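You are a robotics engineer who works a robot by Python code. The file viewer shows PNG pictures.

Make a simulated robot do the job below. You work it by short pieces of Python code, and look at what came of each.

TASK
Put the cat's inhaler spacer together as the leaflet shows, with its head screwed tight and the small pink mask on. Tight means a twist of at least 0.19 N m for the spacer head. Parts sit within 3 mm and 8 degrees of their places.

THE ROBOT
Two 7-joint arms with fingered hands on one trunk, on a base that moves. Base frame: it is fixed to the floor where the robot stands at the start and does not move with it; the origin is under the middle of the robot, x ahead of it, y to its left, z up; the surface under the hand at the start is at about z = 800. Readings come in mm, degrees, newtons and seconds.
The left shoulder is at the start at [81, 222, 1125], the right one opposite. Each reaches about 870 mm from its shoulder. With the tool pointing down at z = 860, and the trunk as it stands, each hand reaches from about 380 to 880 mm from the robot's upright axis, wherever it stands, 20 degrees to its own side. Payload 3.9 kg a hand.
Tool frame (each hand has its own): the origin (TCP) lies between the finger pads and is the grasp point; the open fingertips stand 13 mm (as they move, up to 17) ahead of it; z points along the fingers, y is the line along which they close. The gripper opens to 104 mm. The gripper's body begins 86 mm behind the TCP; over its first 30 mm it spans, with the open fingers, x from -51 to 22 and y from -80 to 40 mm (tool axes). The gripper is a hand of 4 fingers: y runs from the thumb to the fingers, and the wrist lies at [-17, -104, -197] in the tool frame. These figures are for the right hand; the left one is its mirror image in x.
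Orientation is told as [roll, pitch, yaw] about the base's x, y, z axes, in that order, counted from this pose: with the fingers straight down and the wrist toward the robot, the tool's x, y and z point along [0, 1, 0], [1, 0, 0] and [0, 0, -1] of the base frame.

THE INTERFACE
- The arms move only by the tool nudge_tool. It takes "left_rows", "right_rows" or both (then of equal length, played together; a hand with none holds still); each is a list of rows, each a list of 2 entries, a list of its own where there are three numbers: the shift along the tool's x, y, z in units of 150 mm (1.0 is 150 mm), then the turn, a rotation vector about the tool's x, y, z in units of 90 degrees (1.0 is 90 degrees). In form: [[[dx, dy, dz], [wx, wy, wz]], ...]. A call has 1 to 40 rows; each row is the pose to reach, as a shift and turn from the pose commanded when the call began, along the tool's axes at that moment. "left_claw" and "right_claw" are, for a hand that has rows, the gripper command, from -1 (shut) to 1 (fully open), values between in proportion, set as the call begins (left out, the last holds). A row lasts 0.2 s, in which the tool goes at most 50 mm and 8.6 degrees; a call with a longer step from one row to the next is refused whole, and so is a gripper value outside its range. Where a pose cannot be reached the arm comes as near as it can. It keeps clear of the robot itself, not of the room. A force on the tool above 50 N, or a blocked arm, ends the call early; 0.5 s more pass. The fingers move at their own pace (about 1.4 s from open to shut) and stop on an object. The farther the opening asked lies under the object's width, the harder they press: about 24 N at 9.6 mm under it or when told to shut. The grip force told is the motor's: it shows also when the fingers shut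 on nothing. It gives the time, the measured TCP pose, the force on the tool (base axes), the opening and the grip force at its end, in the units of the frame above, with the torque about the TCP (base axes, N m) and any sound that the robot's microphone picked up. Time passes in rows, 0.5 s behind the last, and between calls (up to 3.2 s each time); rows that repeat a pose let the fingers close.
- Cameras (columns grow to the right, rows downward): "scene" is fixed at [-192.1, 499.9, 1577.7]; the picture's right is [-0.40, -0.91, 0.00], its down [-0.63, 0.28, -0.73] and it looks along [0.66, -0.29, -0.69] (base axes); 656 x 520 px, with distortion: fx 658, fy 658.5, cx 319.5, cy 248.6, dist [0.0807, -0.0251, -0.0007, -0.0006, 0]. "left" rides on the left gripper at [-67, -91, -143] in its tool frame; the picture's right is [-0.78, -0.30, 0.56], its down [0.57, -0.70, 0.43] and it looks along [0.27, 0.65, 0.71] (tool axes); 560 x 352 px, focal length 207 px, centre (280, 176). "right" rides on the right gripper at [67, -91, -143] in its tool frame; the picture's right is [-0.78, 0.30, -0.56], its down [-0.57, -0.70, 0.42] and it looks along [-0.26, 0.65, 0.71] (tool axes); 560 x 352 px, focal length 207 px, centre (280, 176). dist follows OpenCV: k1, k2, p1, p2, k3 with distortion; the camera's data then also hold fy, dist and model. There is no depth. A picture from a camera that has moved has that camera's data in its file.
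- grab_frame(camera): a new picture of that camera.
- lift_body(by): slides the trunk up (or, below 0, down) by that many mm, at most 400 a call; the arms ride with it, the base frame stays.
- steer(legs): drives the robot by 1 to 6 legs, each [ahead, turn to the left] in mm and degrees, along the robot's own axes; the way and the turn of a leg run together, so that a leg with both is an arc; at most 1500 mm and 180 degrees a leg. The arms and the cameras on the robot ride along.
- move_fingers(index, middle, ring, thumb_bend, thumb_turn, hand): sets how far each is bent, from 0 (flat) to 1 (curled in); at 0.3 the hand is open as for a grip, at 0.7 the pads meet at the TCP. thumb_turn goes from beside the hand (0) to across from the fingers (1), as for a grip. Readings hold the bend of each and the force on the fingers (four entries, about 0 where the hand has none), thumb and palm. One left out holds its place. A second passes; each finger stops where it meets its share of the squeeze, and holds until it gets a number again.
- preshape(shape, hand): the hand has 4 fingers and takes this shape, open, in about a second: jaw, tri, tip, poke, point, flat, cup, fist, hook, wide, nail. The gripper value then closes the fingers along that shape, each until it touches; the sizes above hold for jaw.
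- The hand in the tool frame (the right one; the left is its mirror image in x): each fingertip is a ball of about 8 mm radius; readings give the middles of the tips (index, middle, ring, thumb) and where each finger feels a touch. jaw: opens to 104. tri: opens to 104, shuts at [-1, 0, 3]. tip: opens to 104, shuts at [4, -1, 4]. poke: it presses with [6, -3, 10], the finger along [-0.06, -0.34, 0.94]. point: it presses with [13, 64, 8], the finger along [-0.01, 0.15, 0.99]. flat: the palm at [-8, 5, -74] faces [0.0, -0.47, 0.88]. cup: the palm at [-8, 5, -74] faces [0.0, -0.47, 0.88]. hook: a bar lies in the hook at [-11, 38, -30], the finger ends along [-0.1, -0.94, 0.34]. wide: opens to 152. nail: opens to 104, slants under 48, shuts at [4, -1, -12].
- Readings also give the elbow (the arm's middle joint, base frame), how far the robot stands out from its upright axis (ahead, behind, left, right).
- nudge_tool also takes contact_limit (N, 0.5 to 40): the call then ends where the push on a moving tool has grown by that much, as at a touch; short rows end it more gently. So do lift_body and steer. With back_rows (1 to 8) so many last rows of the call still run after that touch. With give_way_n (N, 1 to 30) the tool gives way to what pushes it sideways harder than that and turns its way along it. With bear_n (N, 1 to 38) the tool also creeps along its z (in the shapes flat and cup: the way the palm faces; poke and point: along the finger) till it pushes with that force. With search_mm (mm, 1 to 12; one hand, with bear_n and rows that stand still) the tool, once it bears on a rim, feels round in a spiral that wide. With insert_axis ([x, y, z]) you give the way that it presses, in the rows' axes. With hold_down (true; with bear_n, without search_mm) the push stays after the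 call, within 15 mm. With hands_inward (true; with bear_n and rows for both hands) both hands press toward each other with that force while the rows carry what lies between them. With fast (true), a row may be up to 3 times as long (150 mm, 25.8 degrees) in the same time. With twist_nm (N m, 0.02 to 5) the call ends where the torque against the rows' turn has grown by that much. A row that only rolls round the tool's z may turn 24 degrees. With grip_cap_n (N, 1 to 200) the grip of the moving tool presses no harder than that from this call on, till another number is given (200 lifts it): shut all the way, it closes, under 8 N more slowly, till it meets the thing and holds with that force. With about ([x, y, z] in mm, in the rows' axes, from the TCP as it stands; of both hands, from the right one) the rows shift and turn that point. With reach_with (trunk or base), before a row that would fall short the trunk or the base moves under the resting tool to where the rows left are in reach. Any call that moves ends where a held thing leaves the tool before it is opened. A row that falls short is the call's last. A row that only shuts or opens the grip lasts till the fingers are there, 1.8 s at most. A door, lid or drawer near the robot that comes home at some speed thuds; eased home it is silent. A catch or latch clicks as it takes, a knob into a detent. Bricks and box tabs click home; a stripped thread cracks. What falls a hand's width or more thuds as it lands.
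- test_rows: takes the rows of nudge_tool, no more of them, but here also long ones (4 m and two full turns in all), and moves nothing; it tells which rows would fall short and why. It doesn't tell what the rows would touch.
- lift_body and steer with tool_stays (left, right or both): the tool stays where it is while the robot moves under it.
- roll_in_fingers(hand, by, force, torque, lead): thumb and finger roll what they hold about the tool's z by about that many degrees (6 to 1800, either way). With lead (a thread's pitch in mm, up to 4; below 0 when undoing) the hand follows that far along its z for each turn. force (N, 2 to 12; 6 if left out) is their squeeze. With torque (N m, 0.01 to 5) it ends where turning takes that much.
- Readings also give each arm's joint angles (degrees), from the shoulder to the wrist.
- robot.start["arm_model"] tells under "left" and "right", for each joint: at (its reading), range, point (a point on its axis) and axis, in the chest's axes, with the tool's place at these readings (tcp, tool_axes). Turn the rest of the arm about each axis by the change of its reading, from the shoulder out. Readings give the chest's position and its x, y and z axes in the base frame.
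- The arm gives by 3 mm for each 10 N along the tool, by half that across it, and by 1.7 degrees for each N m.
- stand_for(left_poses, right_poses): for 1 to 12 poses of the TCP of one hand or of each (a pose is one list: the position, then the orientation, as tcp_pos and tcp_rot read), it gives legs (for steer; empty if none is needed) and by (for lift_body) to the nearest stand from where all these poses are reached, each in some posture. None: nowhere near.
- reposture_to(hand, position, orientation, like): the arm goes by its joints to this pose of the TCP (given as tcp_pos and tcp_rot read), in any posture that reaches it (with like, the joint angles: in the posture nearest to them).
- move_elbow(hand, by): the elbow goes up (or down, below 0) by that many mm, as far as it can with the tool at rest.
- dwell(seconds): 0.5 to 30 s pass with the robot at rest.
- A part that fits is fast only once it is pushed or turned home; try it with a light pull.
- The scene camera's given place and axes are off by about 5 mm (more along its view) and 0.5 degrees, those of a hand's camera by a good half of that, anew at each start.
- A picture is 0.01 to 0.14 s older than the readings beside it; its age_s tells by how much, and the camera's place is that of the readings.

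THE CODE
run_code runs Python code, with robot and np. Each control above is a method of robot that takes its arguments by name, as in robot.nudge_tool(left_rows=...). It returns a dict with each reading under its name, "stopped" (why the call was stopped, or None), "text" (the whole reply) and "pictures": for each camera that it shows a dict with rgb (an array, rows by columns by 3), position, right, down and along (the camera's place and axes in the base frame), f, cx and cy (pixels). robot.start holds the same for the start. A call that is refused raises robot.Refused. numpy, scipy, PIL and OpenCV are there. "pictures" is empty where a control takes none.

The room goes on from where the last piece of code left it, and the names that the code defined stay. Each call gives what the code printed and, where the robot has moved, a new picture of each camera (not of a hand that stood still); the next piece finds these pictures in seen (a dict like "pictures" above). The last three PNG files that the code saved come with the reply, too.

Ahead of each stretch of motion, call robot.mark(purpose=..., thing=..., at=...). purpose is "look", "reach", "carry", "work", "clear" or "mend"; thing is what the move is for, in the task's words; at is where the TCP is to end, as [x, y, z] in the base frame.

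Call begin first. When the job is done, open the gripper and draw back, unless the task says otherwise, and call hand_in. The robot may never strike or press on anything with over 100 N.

Request:
begin()

```text
The code runs in /workdir/runs/start0.
t: 0.0
left_tcp_pos: [529.4, 268.1, 1052.1]
left_tcp_rot: [0.0, 0.2, 0.0]
left_wrist_force: [0.2, 0.0, 1.0]
left_wrist_torque: [0.01, -0.01, -0.01]
left_gripper_width: 103.9
left_gripper_force: 0.1
left_shape: jaw
left_bend: [0.3, 0.3, 0.3, 0.3, 0.98]
left_finger forces: [0.0, 0.1, 0.1, 0.0, 0.0, 0.0]
left_fingertips: [[-11.8, 59.2, 3.3], [11.7, 60.7, 4.4], [35.4, 60.5, 0.0], [0.3, -60.3, 1.4]]
left_joint angles: [33.0, 42.5, -0.2, 128.0, 43.3, -113.9, 34.6]
left_elbow: [249.3, 399.8, 965.8]
right_tcp_pos: [549.7, -254.7, 1079.4]
right_tcp_rot: [0.0, 0.0, 0.0]
right_wrist_force: [-0.4, 0.2, -0.4]
right_wrist_torque: [0.04, 0.04, -0.02]
right_gripper_width: 103.4
right_gripper_force: 0.1
right_shape: jaw
right_bend: [0.3, 0.3, 0.3, 0.3, 0.98]
right_finger forces: [0.0, 0.1, 0.0, 0.1, 0.0, 0.0]
right_fingertips: [[11.5, 59.2, 3.6], [-11.6, 60.8, 3.5], [-34.9, 59.2, -0.7], [-0.3, -60.4, 1.2]]
right_joint angles: [59.2, 87.5, -33.3, 105.4, -98.2, 78.9, -145.8]
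right_elbow: [199.9, -486.0, 1175.7]
trunk travel left (down, up): [-575.0, 365.0]
robot x, y, heading: [-2.4, -1.2, -0.2]
stands out: [627.0, 235.0, 478.0, 552.0]
chest position: [0.8, -0.4, 1122.3]
chest axes: [[1.0, 0.0, -0.0002], [0.0, 1.0, 0.0], [0.0002, 0.0, 1.0]]
at 0 s; pictures: scene, right, left
```

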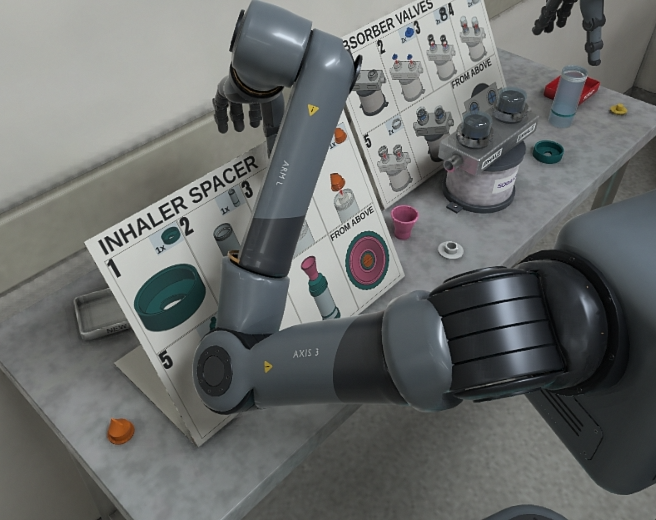

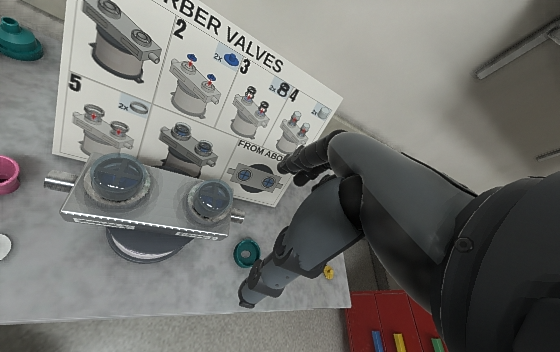

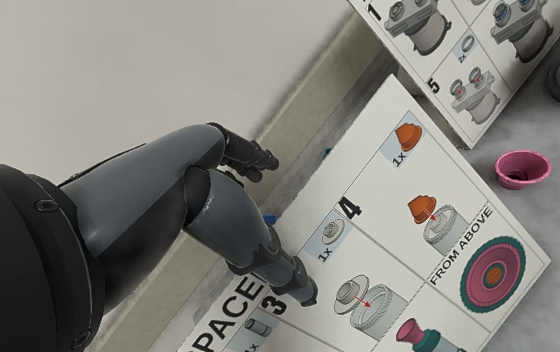

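```python
import cv2, os
from PIL import Image
print(os.getcwd())
print(robot.start.keys())
for k,v in robot.start['pictures'].items():
    print(k, {kk:(vv if kk!='rgb' else vv.shape) for kk,vv in v.items()})
def save(p,name,box=None,s=2):
    im=Image.fromarray(p['rgb'] if isinstance(p,dict) else p)
    if box: im=im.crop(box)
    im=im.resize((int(im.width*s),int(im.height*s)),Image.LANCZOS)
    im.save(name)
P=robot.start['pictures']
save(P['scene'],'a.png',(60,100,440,460),3.5)
save(P['scene'],'b.png',(380,0,656,280),4.5)
save(P['left'],'c.png',(220,40,560,352),4)
print(robot.start['arm_model'])
```

```text
/workdir/runs/start0
dict_keys(['stopped', 'text', 't', 'left_tcp_pos', 'left_tcp_rot', 'left_wrist_force', 'left_wrist_torque', 'left_gripper_width', 'left_gripper_force', 'left_shape', 'left_bend', 'left_finger forces', 'left_fingertips', 'left_joint angles', 'left_elbow', 'right_tcp_pos', 'right_tcp_rot', 'right_wrist_force', 'right_wrist_torque', 'right_gripper_width', 'right_gripper_force', 'right_shape', 'right_bend', 'right_finger forces', 'right_fingertips', 'right_joint angles', 'right_elbow', 'trunk travel left (down, up)', 'robot x, y, heading', 'stands out', 'chest position', 'chest axes', 'pictures', 'arm_model'])
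scene {'position': array([-192.1,  499.9, 1577.7]), 'right': array([-0.4044, -0.9146,  0.    ]), 'down': array([-0.6297,  0.2784, -0.7252]), 'along': array([ 0.6633, -0.2933, -0.6885]), 'f': 658.0, 'cx': 319.5, 'cy': 248.6, 'fy': 658.5, 'dist': array([ 0.0807, -0.0251, -0.0007, -0.0006,  0.    ]), 'model': 'radial', 'age_s': 0.064, 'rgb': (520, 656, 3)}
right {'position': array([ 459.6, -188.2, 1221.7]), 'right': array([ 0.2968, -0.7765,  0.5558]), 'down': array([-0.7019, -0.572 , -0.4244]), 'along': array([ 0.6475, -0.2641, -0.7149]), 'f': 206.7, 'cx': 280.0, 'cy': 176.0, 'age_s': 0.025, 'rgb': (352, 560, 3)}
left {'position': array([ 440. ,  202.7, 1196.3]), 'right': array([-0.2975, -0.776 , -0.5562]), 'down': array([-0.702 ,  0.5726, -0.4234]), 'along': array([ 0.6471,  0.2645, -0.7151]), 'f': 206.7, 'cx': 280.0, 'cy': 176.0, 'age_s': 0.033, 'rgb': (352, 560, 3)}
{'left': {'at': [32.97, 42.51, -0.21, 128.03, 43.3, -113.9, 34.6], 'range': [[-66.0, 170.0], [-23.0, 147.0], [-147.0, 147.0], [2.0, 144.0], [-164.0, 164.0], [-115.0, 115.0], [-172.0, 172.0]], 'point': [[69.8, 153.6, 0.1], [81.0, 222.1, 3.2], [123.7, 277.0, -48.6], [248.3, 400.2, -154.3], [314.3, 355.4, -74.1], [425.3, 285.9, 126.8], [458.3, 285.9, 82.8]], 'axis': [[0.0001, -0.9553, -0.2955], [0.8389, -0.1608, 0.5201], [-0.4921, -0.6326, 0.598], [0.2297, -0.757, -0.6117], [-0.3583, 0.5186, -0.7763], [-0.4534, -0.8235, -0.3409], [-0.601, 0.0, 0.7993]], 'slides': [False, False, False, False, False, False, False], 'tcp': [529.5, 269.1, -69.9], 'tool_axes': [[-0.0005, 1.0, -0.0004], [1.0, 0.0005, -0.0011], [-0.0011, -0.0004, -1.0]]}, 'right': {'at': [59.22, 87.48, -33.32, 105.36, -98.16, 78.9, -145.84], 'range': [[-66.0, 170.0], [-23.0, 147.0], [-147.0, 147.0], [2.0, 144.0], [-164.0, 164.0], [-115.0, 115.0], [-172.0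, 172.0]], 'point': [[69.8, -153.5, 0.1], [87.5, -220.1, 9.7], [112.6, -302.5, 19.5], [197.2, -485.6, 53.7], [295.7, -450.3, 96.5], [445.2, -271.5, 153.3], [478.3, -271.5, 109.4]], 'axis': [[-0.0001, -0.9553, 0.2955], [-0.5116, -0.2539, -0.8209], [0.2898, -0.9504, 0.1134], [-0.3949, -0.0108, 0.9186], [0.7639, 0.5516, 0.3349], [-0.4491, 0.8272, -0.3378], [0.6018, 0.0006, -0.7987]], 'slides': [False, False, False, False, False, False, False], 'tcp': [549.6, -254.6, -43.2], 'tool_axes': [[-0.0008, 1.0, 0.0001], [1.0, 0.0008, 0.0], [0.0, 0.0001, -1.0]]}}
at 0 s; pictures: a.png, b.png, c.png
```

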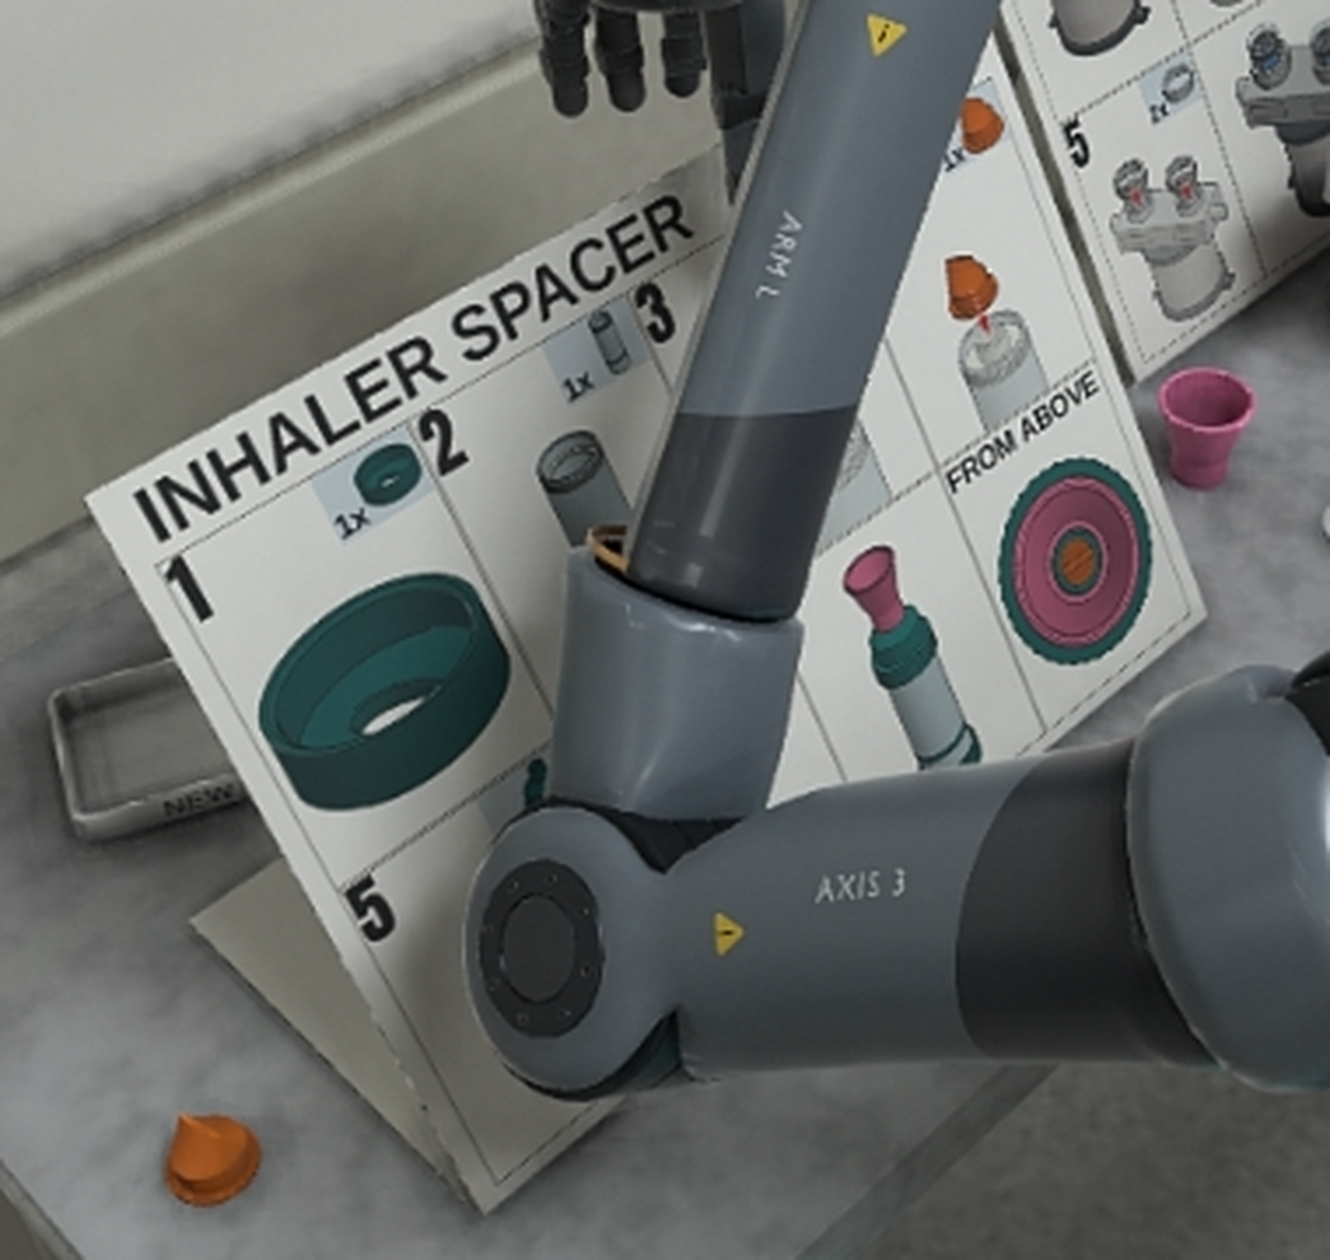

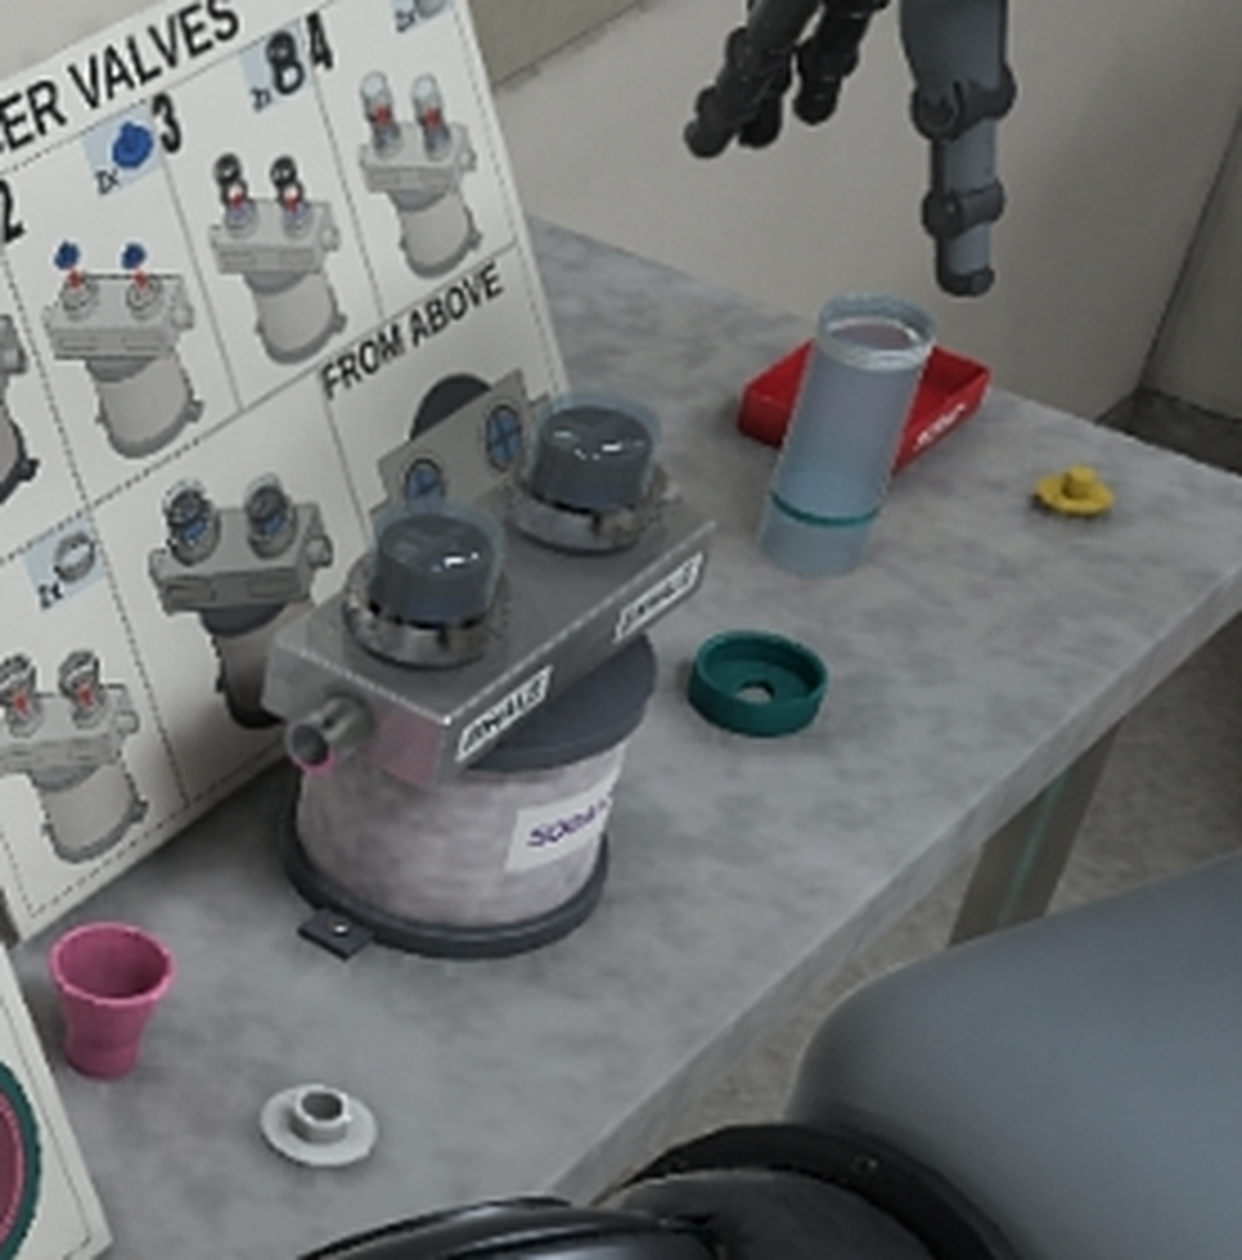

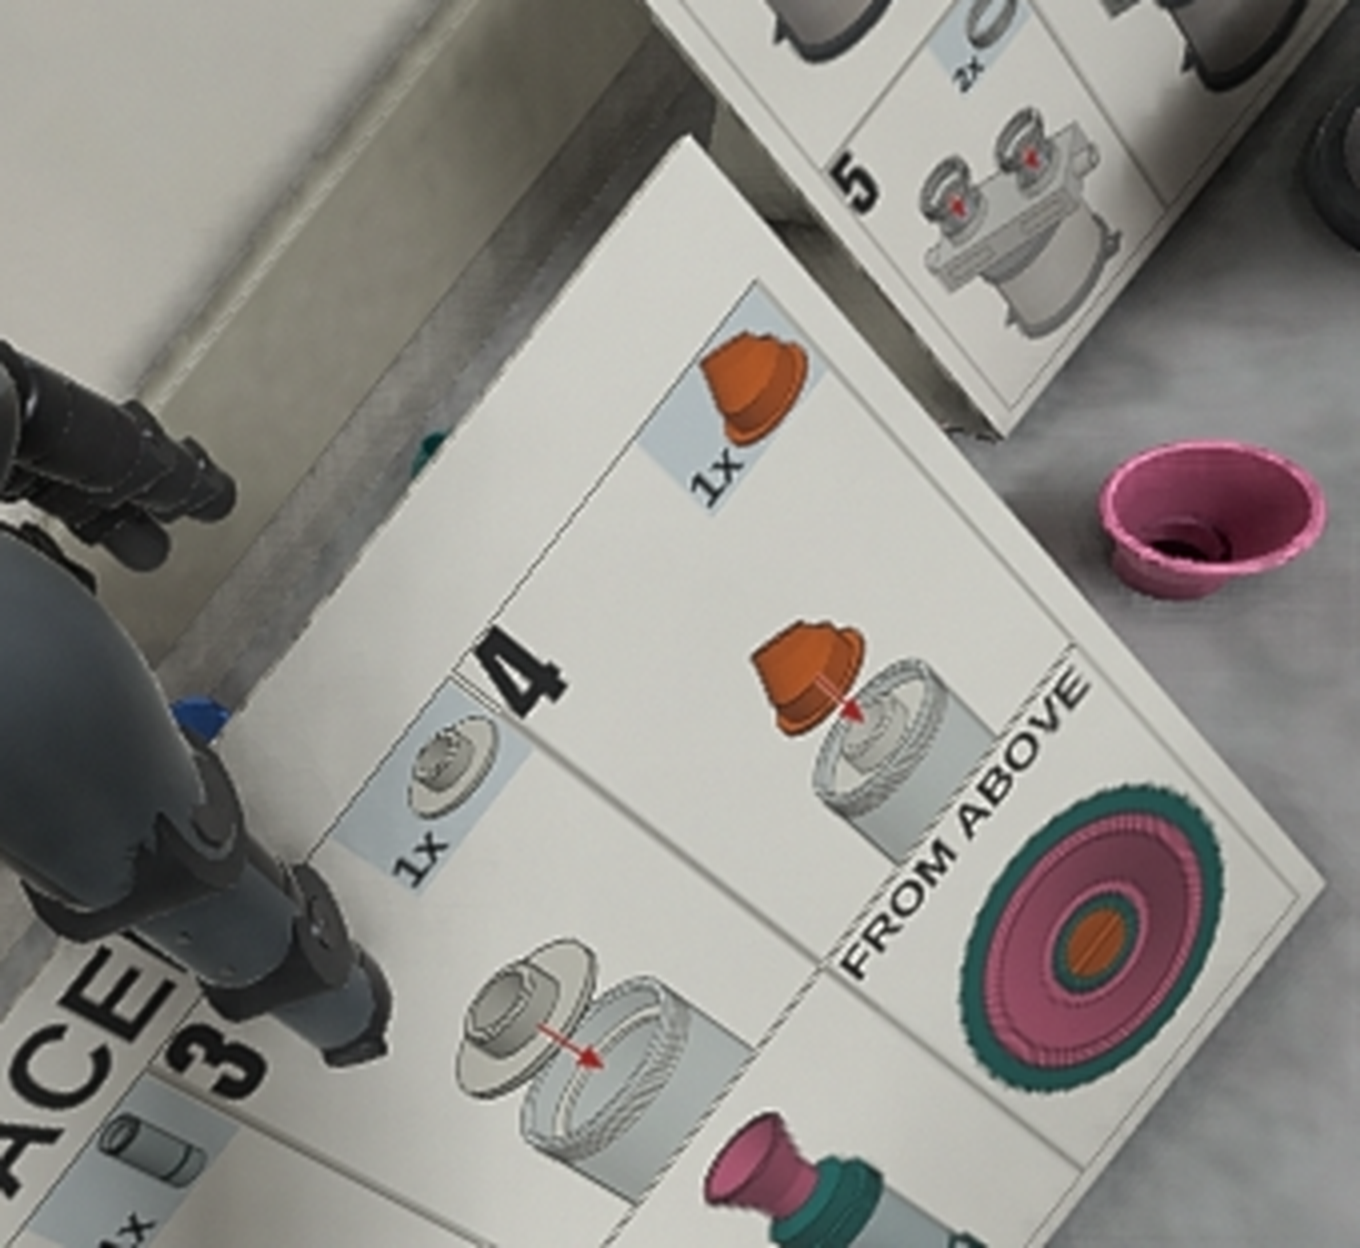

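```python
from scipy.spatial.transform import Rotation as Rot
np.set_printoptions(precision=1,suppress=True,linewidth=160)
def ray(p,u,v):
    if 'dist' in p:
        K=np.array([[p['f'],0,p['cx']],[0,p.get('fy',p['f']),p['cy']],[0,0,1]])
        x,y=cv2.undistortPoints(np.array([[[u,v]]],float),K,np.array(p['dist']))[0,0]
    else:
        x=(u-p['cx'])/p['f']; y=(v-p['cy'])/p['f']
    d=np.array(p['along'])+x*np.array(p['right'])+y*np.array(p['down'])
    return np.array(p['position'],float),d/np.linalg.norm(d)
def hit(p,u,v,z=800):
    o,d=ray(p,u,v); return o+d*(z-o[2])/d[2]
def proj(p,X):
    X=np.atleast_2d(np.array(X,float))-np.array(p['position'])
    c=np.stack([X@p['right'],X@p['down'],X@p['along']],1)
    x=c[:,0]/c[:,2]; y=c[:,1]/c[:,2]
    if 'dist' in p:
        k1,k2,p1,p2,k3=p['dist']; r2=x*x+y*y; g=1+k1*r2+k2*r2**2+k3*r2**3
        x,y=x*g+2*p1*x*y+p2*(r2+2*x*x), y*g+p1*(r2+2*y*y)+2*p2*x*y
    return np.stack([x*p['f']+p['cx'],y*p.get('fy',p['f'])+p['cy']],1)
def tri(*obs):
    A=np.zeros((3,3));b=np.zeros(3);rs=[]
    for p,u,v in obs:
        o,d=ray(p,u,v);M=np.eye(3)-np.outer(d,d);A+=M;b+=M@o;rs.append((o,M))
    X=np.linalg.solve(A,b)
    return X,[round(float(np.linalg.norm(M@(X-o))),1) for o,M in rs]
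S=P['scene']
for n,(u,v) in dict(ring=(548,156),tube=(562,119),yellow=(619,110),disc=(451,251),mask=(403,234),orange=(121,434),tray=(100,320),leafL=(199,447),leafR=(405,276),leaf2L=(384,208),tabl_edge1=(130,515),tabl_edge2=(620,170),corner=(0,360),red=(575,95)).items():
    print(n,hit(S,u,v))
print('mask',tri((S,404.7,214.2),(P['left'],523,167)))
print('ring',tri((S,548.5,148.5),(P['right'],247,253)))
print('yellow',tri((S,619,109),(P['right'],329,273)))
print('leaf corner',tri((S,405,275.5),(P['left'],551,261)))
print('leaf top corner',tri((S,343,110),(P['left'],392,73)))
print('head',hit(P['right'],20,42),hit(P['left'],327,152),hit(P['left'],270,219))
save(P['right'],'a.png',(0,0,280,352),4)
save(P['right'],'b.png',(200,176,480,352),4)
```

```text
ring [ 617.7 -355.6  800. ]
tube [ 714.4 -466.1  800. ]
yellow [ 692.2 -597.3  800. ]
disc [461.  -34.1 800. ]
mask [531.9  19.5 800. ]
orange [339.6 549.3 800. ]
tray [547.8 539.2 800. ]
leafL [279.3 461.8 800. ]
leafR [440.6  66.6 800. ]
leaf2L [608.1  16.7 800. ]
tabl_edge1 [227.6 560.5 800. ]
tabl_edge2 [ 523.7 -450.3  800. ]
corner [530.1 681.1 800. ]
red [ 781.1 -553.9  800. ]
mask (array([522.7,  29.6, 854.8]), [2.7, 2.7])
ring (array([ 594.4, -327.7,  840.5]), [0.7, 0.7])
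yellow (array([ 647.3, -537.8,  842.3]), [1.9, 1.9])
leaf corner (array([431.6,  76.5, 812.3]), [3.4, 3.4])
leaf top corner (array([ 626.6,  100.6, 1015.7]), [3.2, 3.2])
head [729.6 213.  800. ] [770.6 213.5 800. ] [703.1 417.7 800. ]
at 0 s; pictures: a.png, b.png
```

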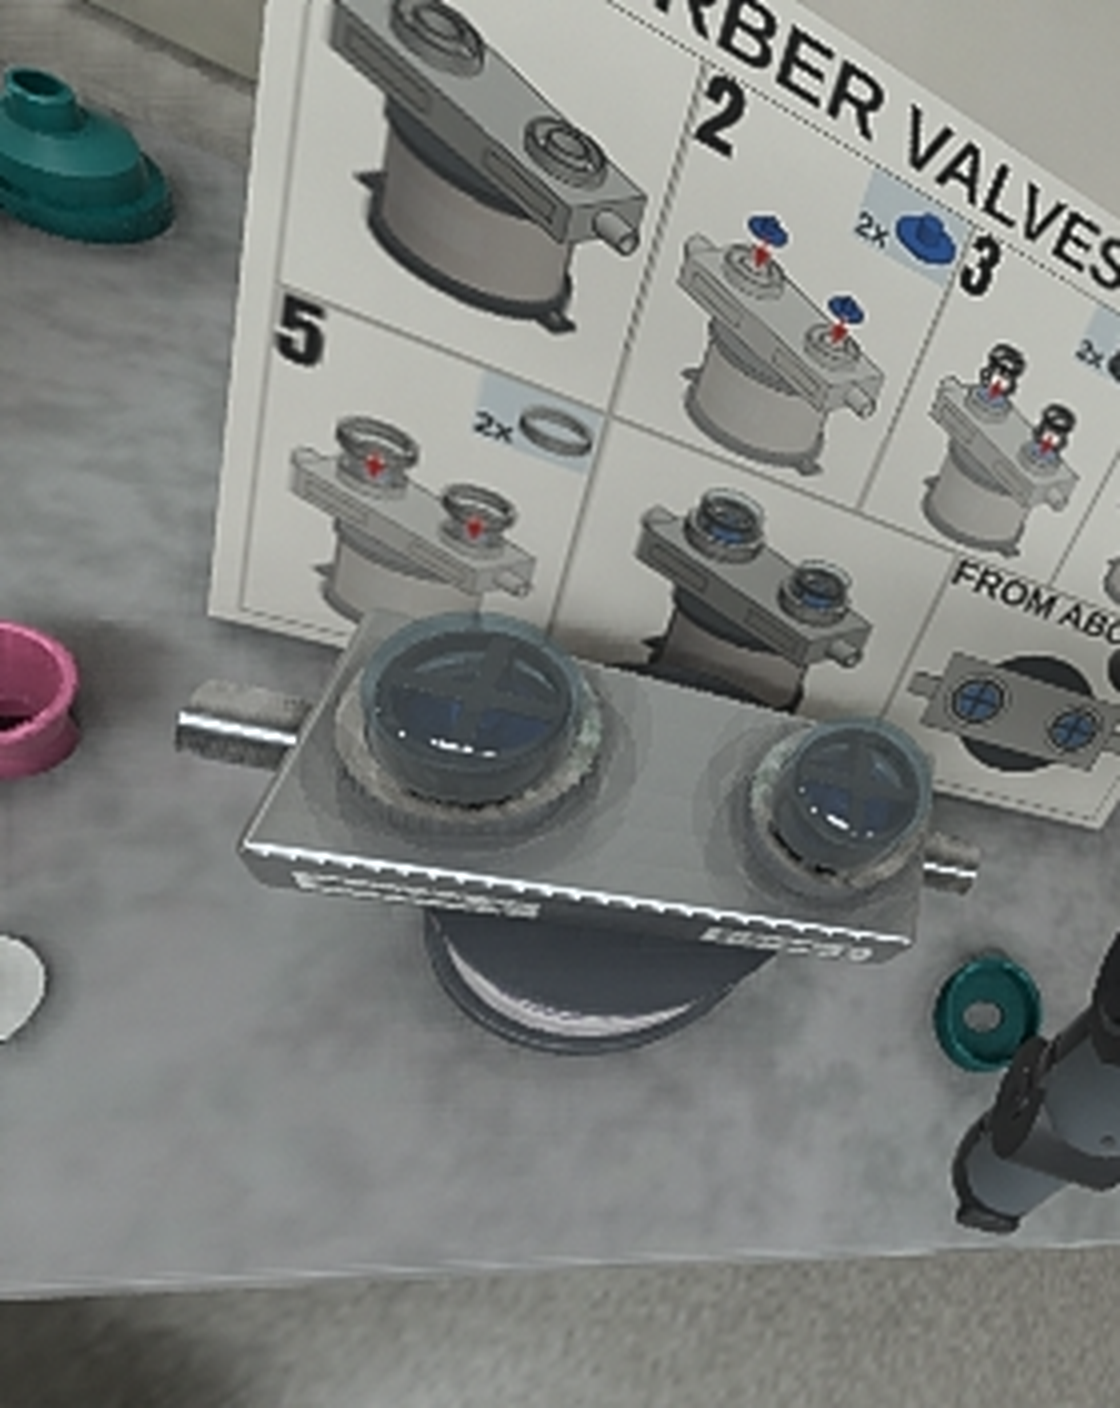

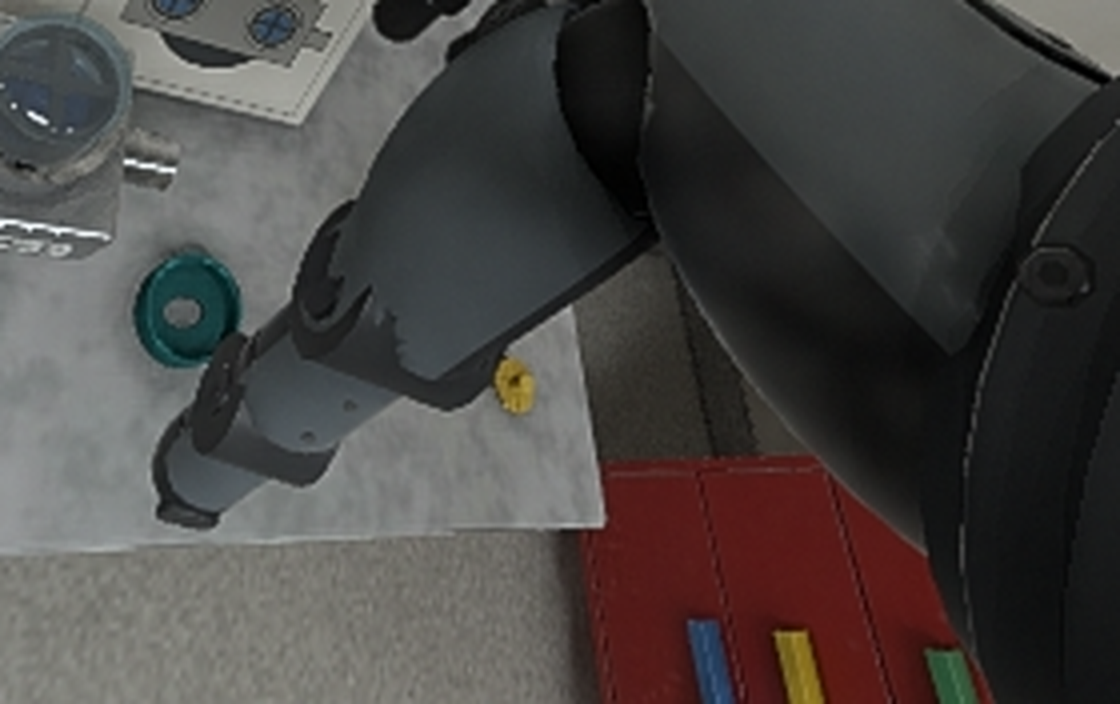

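```python
from PIL import ImageDraw
def zoom(p,cx,cy,r=20,s=10,pts=None,gain=1.0,ry=None):
    rgb=p['rgb'] if isinstance(p,dict) else p
    ry=ry or r
    x0,y0=int(cx-r),int(cy-ry)
    im=Image.fromarray(np.clip(rgb*float(gain),0,255).astype(np.uint8)).crop((x0,y0,x0+2*r,y0+2*ry)).resize((2*r*s,2*ry*s),Image.BICUBIC)
    d=ImageDraw.Draw(im)
    st=5 if r<=25 else (10 if r<=70 else 20)
    for x in range(x0,x0+2*r):
        if x%st==0:
            X=(x-x0+0.5)*s; d.line([X,0,X,6],fill=(255,255,0)); d.text((X-8,7),str(x),fill=(255,255,0))
    for y in range(y0,y0+2*ry):
        if y%st==0:
            Y=(y-y0+0.5)*s; d.line([0,Y,6,Y],fill=(255,255,0)); d.text((8,Y-5),str(y),fill=(255,255,0))
    if pts is not None:
        for grp,col in zip(pts,[(255,0,0),(0,255,0),(0,120,255),(255,0,255),(255,255,0),(0,255,255)]*4):
            for u,v in np.atleast_2d(grp):
                X=(u-x0+0.5)*s;Y=(v-y0+0.5)*s; d.ellipse([X-1.2,Y-1.2,X+1.2,Y+1.2],fill=col)
    return im
def sheet(ims,name,cols=3):
    w=max(i.width for i in ims);h=max(i.height for i in ims)
    rows=(len(ims)+cols-1)//cols
    o=Image.new('RGB',(w*min(cols,len(ims))+4*cols,h*rows+4*rows))
    for k,i in enumerate(ims): o.paste(i,((k%cols)*(w+4),(k//cols)*(h+4)))
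    o.save(name)
L0,R0=P['left'],P['right']
sheet([zoom(S,88,243),zoom(S,199,443),zoom(S,402,275),zoom(S,345,112),zoom(S,385,207),zoom(S,118,362),zoom(L0,392,78),zoom(L0,545,260),zoom(L0,470,146)],'a.png')
sheet([zoom(R0,55,152),zoom(R0,273,204),zoom(R0,340,98),zoom(R0,348,305),zoom(R0,247,253),zoom(S,548,152),zoom(S,451,250),zoom(S,404,221),zoom(S,121,431)],'b.png')
```

```text
at 0 s; pictures: a.png, b.png
```

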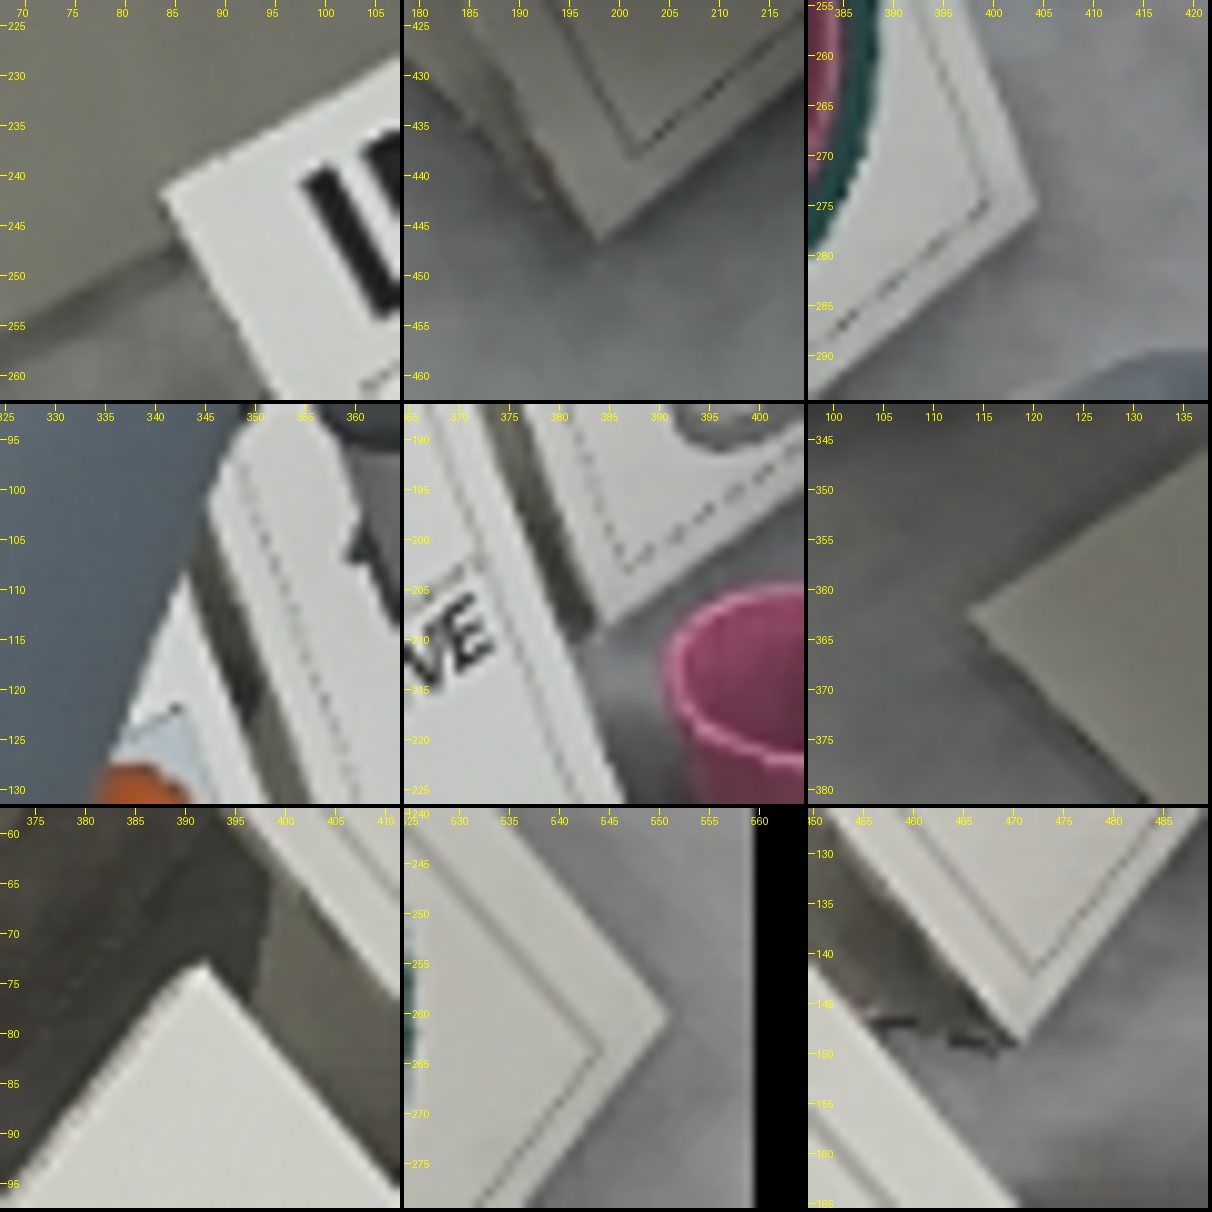

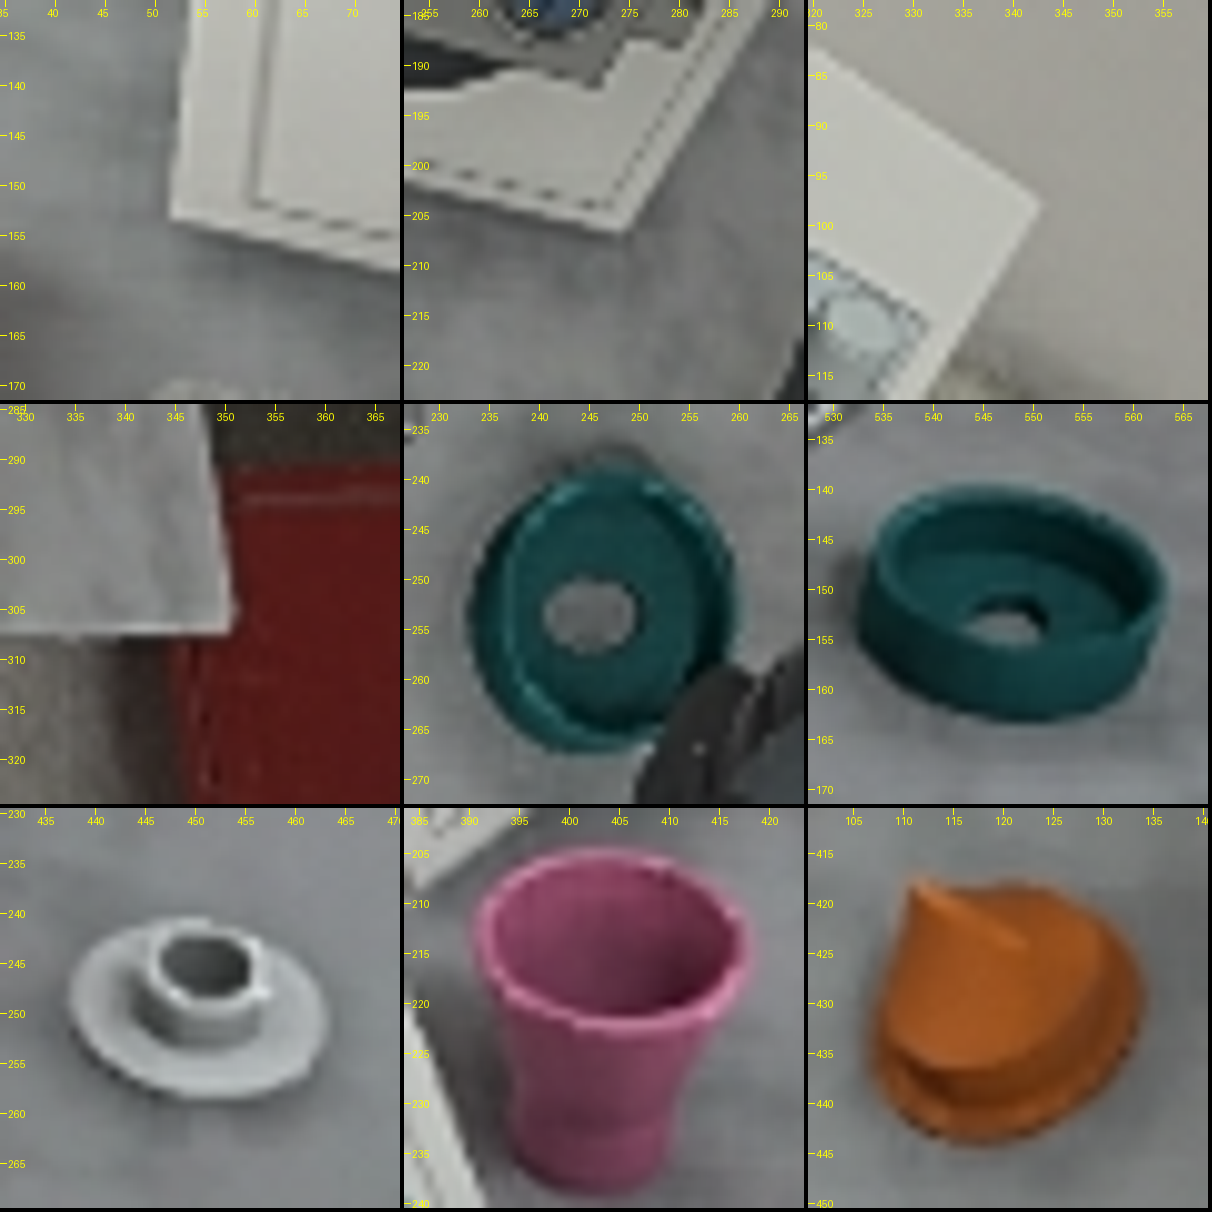

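```python
from scipy.optimize import least_squares
print('leaf2 BL',tri((S,383.7,209.3),(L0,470.6,149),(R0,51.7,153.3)),tri((L0,470.6,149),(R0,51.7,153.3)))
print('leaf1 BR',tri((S,404.7,275.3),(L0,551,260.3)))
print('ring hole',tri((S,547.3,153.3),(R0,245.5,253.5)))
print('ring top',tri((S,548.5,147.7),(R0,248,252)))
print('mask top',tri((S,404.2,213.6),(L0,523,167)))
for zt in (800,810,820):
    BL=hit(S,198,446.6,zt);BR=hit(S,404.7,275.3,zt)
    e=(BR-BL)/np.linalg.norm(BR-BL)
    o,d=ray(S,83.5,241.8); t=((BL-o)@e)/(d@e); TL=o+t*d
    o,d=ray(L0,391.8,72.7); t=((BR-o)@e)/(d@e); TR=o+t*d
    print(zt,BL,BR,TL,TR,TL+BR-BL,np.linalg.norm(BR-BL),np.linalg.norm(TL-BL), 'foot',hit(S,113,362.5,zt))
    B2=hit(R0,51.7,153.3,zt);B3=hit(R0,274.6,206.8,zt);e=(B3-B2)/np.linalg.norm(B3-B2)
    o,d=ray(R0,342.8,98); t=((B3-o)@e)/(d@e); T3=o+t*d
    print('  leaf2',B2,B3,T3,np.linalg.norm(B3-B2),np.linalg.norm(T3-B3),'corner',hit(R0,350.7,307.5,zt),hit(R0,0,323,zt))
    print('  wall foot',hit(S,0,287,zt),hit(S,85,246,zt),hit(R0,60,19,zt))
print('head top',tri((R0,9.5,21),(L0,329,151)))
f=robot.grab_frame(camera='right');print(f['pictures'].keys())
sheet([zoom(R0,25,40,25,12),zoom(L0,327,152,25,12),zoom(L0,270,219,25,12),zoom(S,568,96,38,8)],'a.png',2)
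```

```text
leaf2 BL (array([592. ,  26.2, 808.4]), [3.2, 3.0, 4.7]) (array([592.3,  26.7, 803.4]), [3.1, 3.1])
leaf1 BR (array([432.3,  76.3, 812.2]), [3.0, 3.0])
ring hole (array([ 596.5, -330.2,  827.4]), [0.5, 0.5])
ring top (array([ 596.7, -329. ,  840.6]), [0.4, 0.4])
mask top (array([522.1,  30.9, 857.1]), [2.5, 2.5])
800 [280.4 462.9 800. ] [442.2  66.2 800. ] [ 424.2  521.5 1061.5] [ 586.9  125.2 1055.2] [ 586.   124.9 1061.5] 428.35959376779005 304.1358169389189 foot [459.5 536.8 800. ]
  leaf2 [590.1  27.7 800. ] [ 744.3 -363.3  800. ] [ 883.5 -308.4 1058.5] 420.246189876991 298.7144527910239 corner [ 620.1 -662.3  800. ] [399.1 -97.4 800. ]
  wall foot [681.3 669.2 800. ] [724.7 532.  800. ] [830.1 239.  800. ]
810 [274.3 463.3 810. ] [434.   71.8 810. ] [ 416.3  521.2 1068.1] [ 577.4  130.3 1064.3] [ 576.   129.7 1068.1] 422.85156247336033 300.2251082216896 foot [451.2 536.3 810. ]
  leaf2 [587.   22.6 810. ] [ 737.6 -359.1  810. ] [ 873.4 -305.5 1062.4] 410.28066486212276 291.63087553726484 corner [ 616.3 -651.1  810. ] [400.6 -99.6 810. ]
  wall foot [670. 667. 810.] [712.9 531.5 810. ] [821.4 228.8 810. ]
820 [268.2 463.8 820. ] [425.9  77.4 820. ] [ 408.3  521.  1074.8] [ 567.8  135.3 1073.5] [ 566.   134.5 1074.8] 417.3435311789309 296.3143995044603 foot [442.8 535.8 820. ]
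  leaf2 [583.9  17.4 820. ] [ 730.8 -355.   820. ] [ 863.4 -302.7 1066.3] 400.31513984725467 284.5472982835056 corner [ 612.5 -639.8  820. ] [ 402.  -101.7  820. ]
  wall foot [658.8 664.8 820. ] [701.1 531.1 820. ] [812.6 218.7 820. ]
head top (array([725.1, 207.3, 847.9]), [3.5, 3.5])
dict_keys(['right'])
at 0 s; pictures: a.png
```

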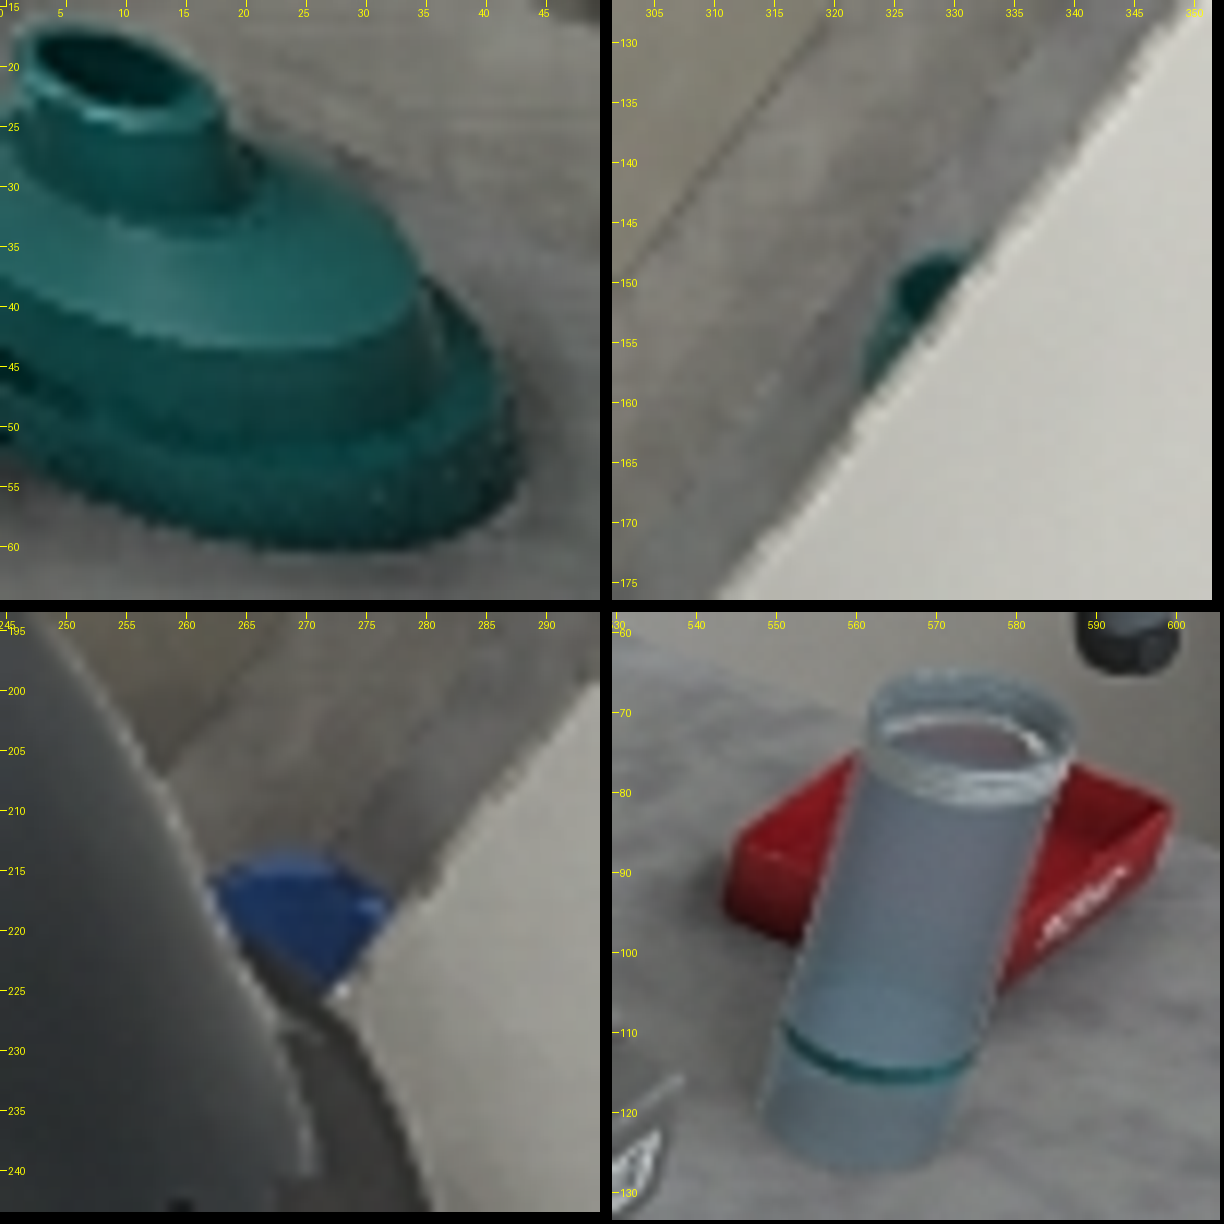

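```python
AM=robot.start['arm_model']
R_DOWN=np.array([[0,1,0],[1,0,0],[0,0,-1.]]).T
def rpy2R(r): return Rot.from_euler('xyz',r,degrees=True).as_matrix()@R_DOWN
def R2rpy(R): return Rot.from_matrix(R@R_DOWN.T).as_euler('xyz',degrees=True)
def rod(a,t):
    K=np.array([[0,-a[2],a[1]],[a[2],0,-a[0]],[-a[1],a[0],0]]);return np.eye(3)+np.sin(t)*K+(1-np.cos(t))*K@K
AMn={h:dict(at=np.array(m['at']),pt=np.array(m['point']),ax=np.array(m['axis'])/np.linalg.norm(m['axis'],axis=1)[:,None],tcp=np.array(m['tcp']),R=Rot.from_matrix(np.array(m['tool_axes']).T).as_matrix(),rng=np.array(m['range'])) for h,m in AM.items()}
def fk(h,q,chest=(0.8,-0.4,1122.3),head=0):
    m=AMn[h];R=Rot.from_euler('z',head,degrees=True).as_matrix();t=np.array(chest,float);pts=[];axs=[]
    dq=np.radians(np.array(q)-m['at'])
    for i in range(7):
        pts.append(R@m['pt'][i]+t);axs.append(R@m['ax'][i])
        Ri=rod(m['ax'][i],dq[i]); t=t+R@(m['pt'][i]-Ri@m['pt'][i]); R=R@Ri
    return R@m['tcp']+t,R@m['R'],np.array(pts),np.array(axs)
p,R,pts,axs=fk('left',robot.start['left_joint angles'])
print(p,pts)
def sphere_outline(cam,c,r,n=40):
    d=np.array(c)-cam['position'];d/=np.linalg.norm(d);a=np.cross(d,[0,0,1]);a/=np.linalg.norm(a);b=np.cross(d,a)
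    t=np.linspace(0,2*np.pi,n);return proj(cam,c+r*(np.outer(np.cos(t),a)+np.outer(np.sin(t),b)))
grp=[np.vstack([sphere_outline(S,c,45) for c in pts]),np.vstack([sphere_outline(S,pts[4]+(pts[5]-pts[4])*k,35) for k in (.3,.6)])]
zoom(S,328,260,328,2,grp,ry=260).save('a.png')
for h in ('left','right'):
    m=AMn[h];print(np.linalg.norm(m['pt'][3]-m['pt'][1]),np.linalg.norm(m['pt'][5]-m['pt'][3]))
    best=max((np.linalg.norm(fk(h,[*m['at'][:3],e,*m['at'][4:]])[2][5]-fk(h,m['at'])[2][1]),e) for e in range(2,60,2));print(best)
print(hit(S,505,518,300),hit(S,555,506,300),hit(S,610,518,300),hit(S,505,518,200),hit(S,555,506,200))
print(hit(S,620,170,0),hit(S,598,205,0),hit(S,620,170,770))
```

```text
[ 530.4  268.7 1052.6] [[  70.6  153.2 1122.4]
 [  81.8  221.7 1125.5]
 [ 124.5  276.6 1073.7]
 [ 249.2  399.7  968.1]
 [ 315.2  355.  1048.3]
 [ 426.2  285.6 1249.2]
 [ 459.2  285.6 1205.2]]
290.71489469925683 351.29859094508197
(np.float64(640.7178398990872), 18)
290.62061179482777 342.4368116893977
(np.float64(632.9631313793625), 2)
[195.9 -66.9 300. ] [ 177.3 -171.2  300. ] [ 117.5 -253.   300. ] [ 226.3 -111.3  200. ] [ 206.3 -223.7  200. ]
[ 1260.  -1427.8     0. ] [ 1125.3 -1206.8     0. ] [ 551.3 -487.   770. ]
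at 0 s; pictures: a.png
```

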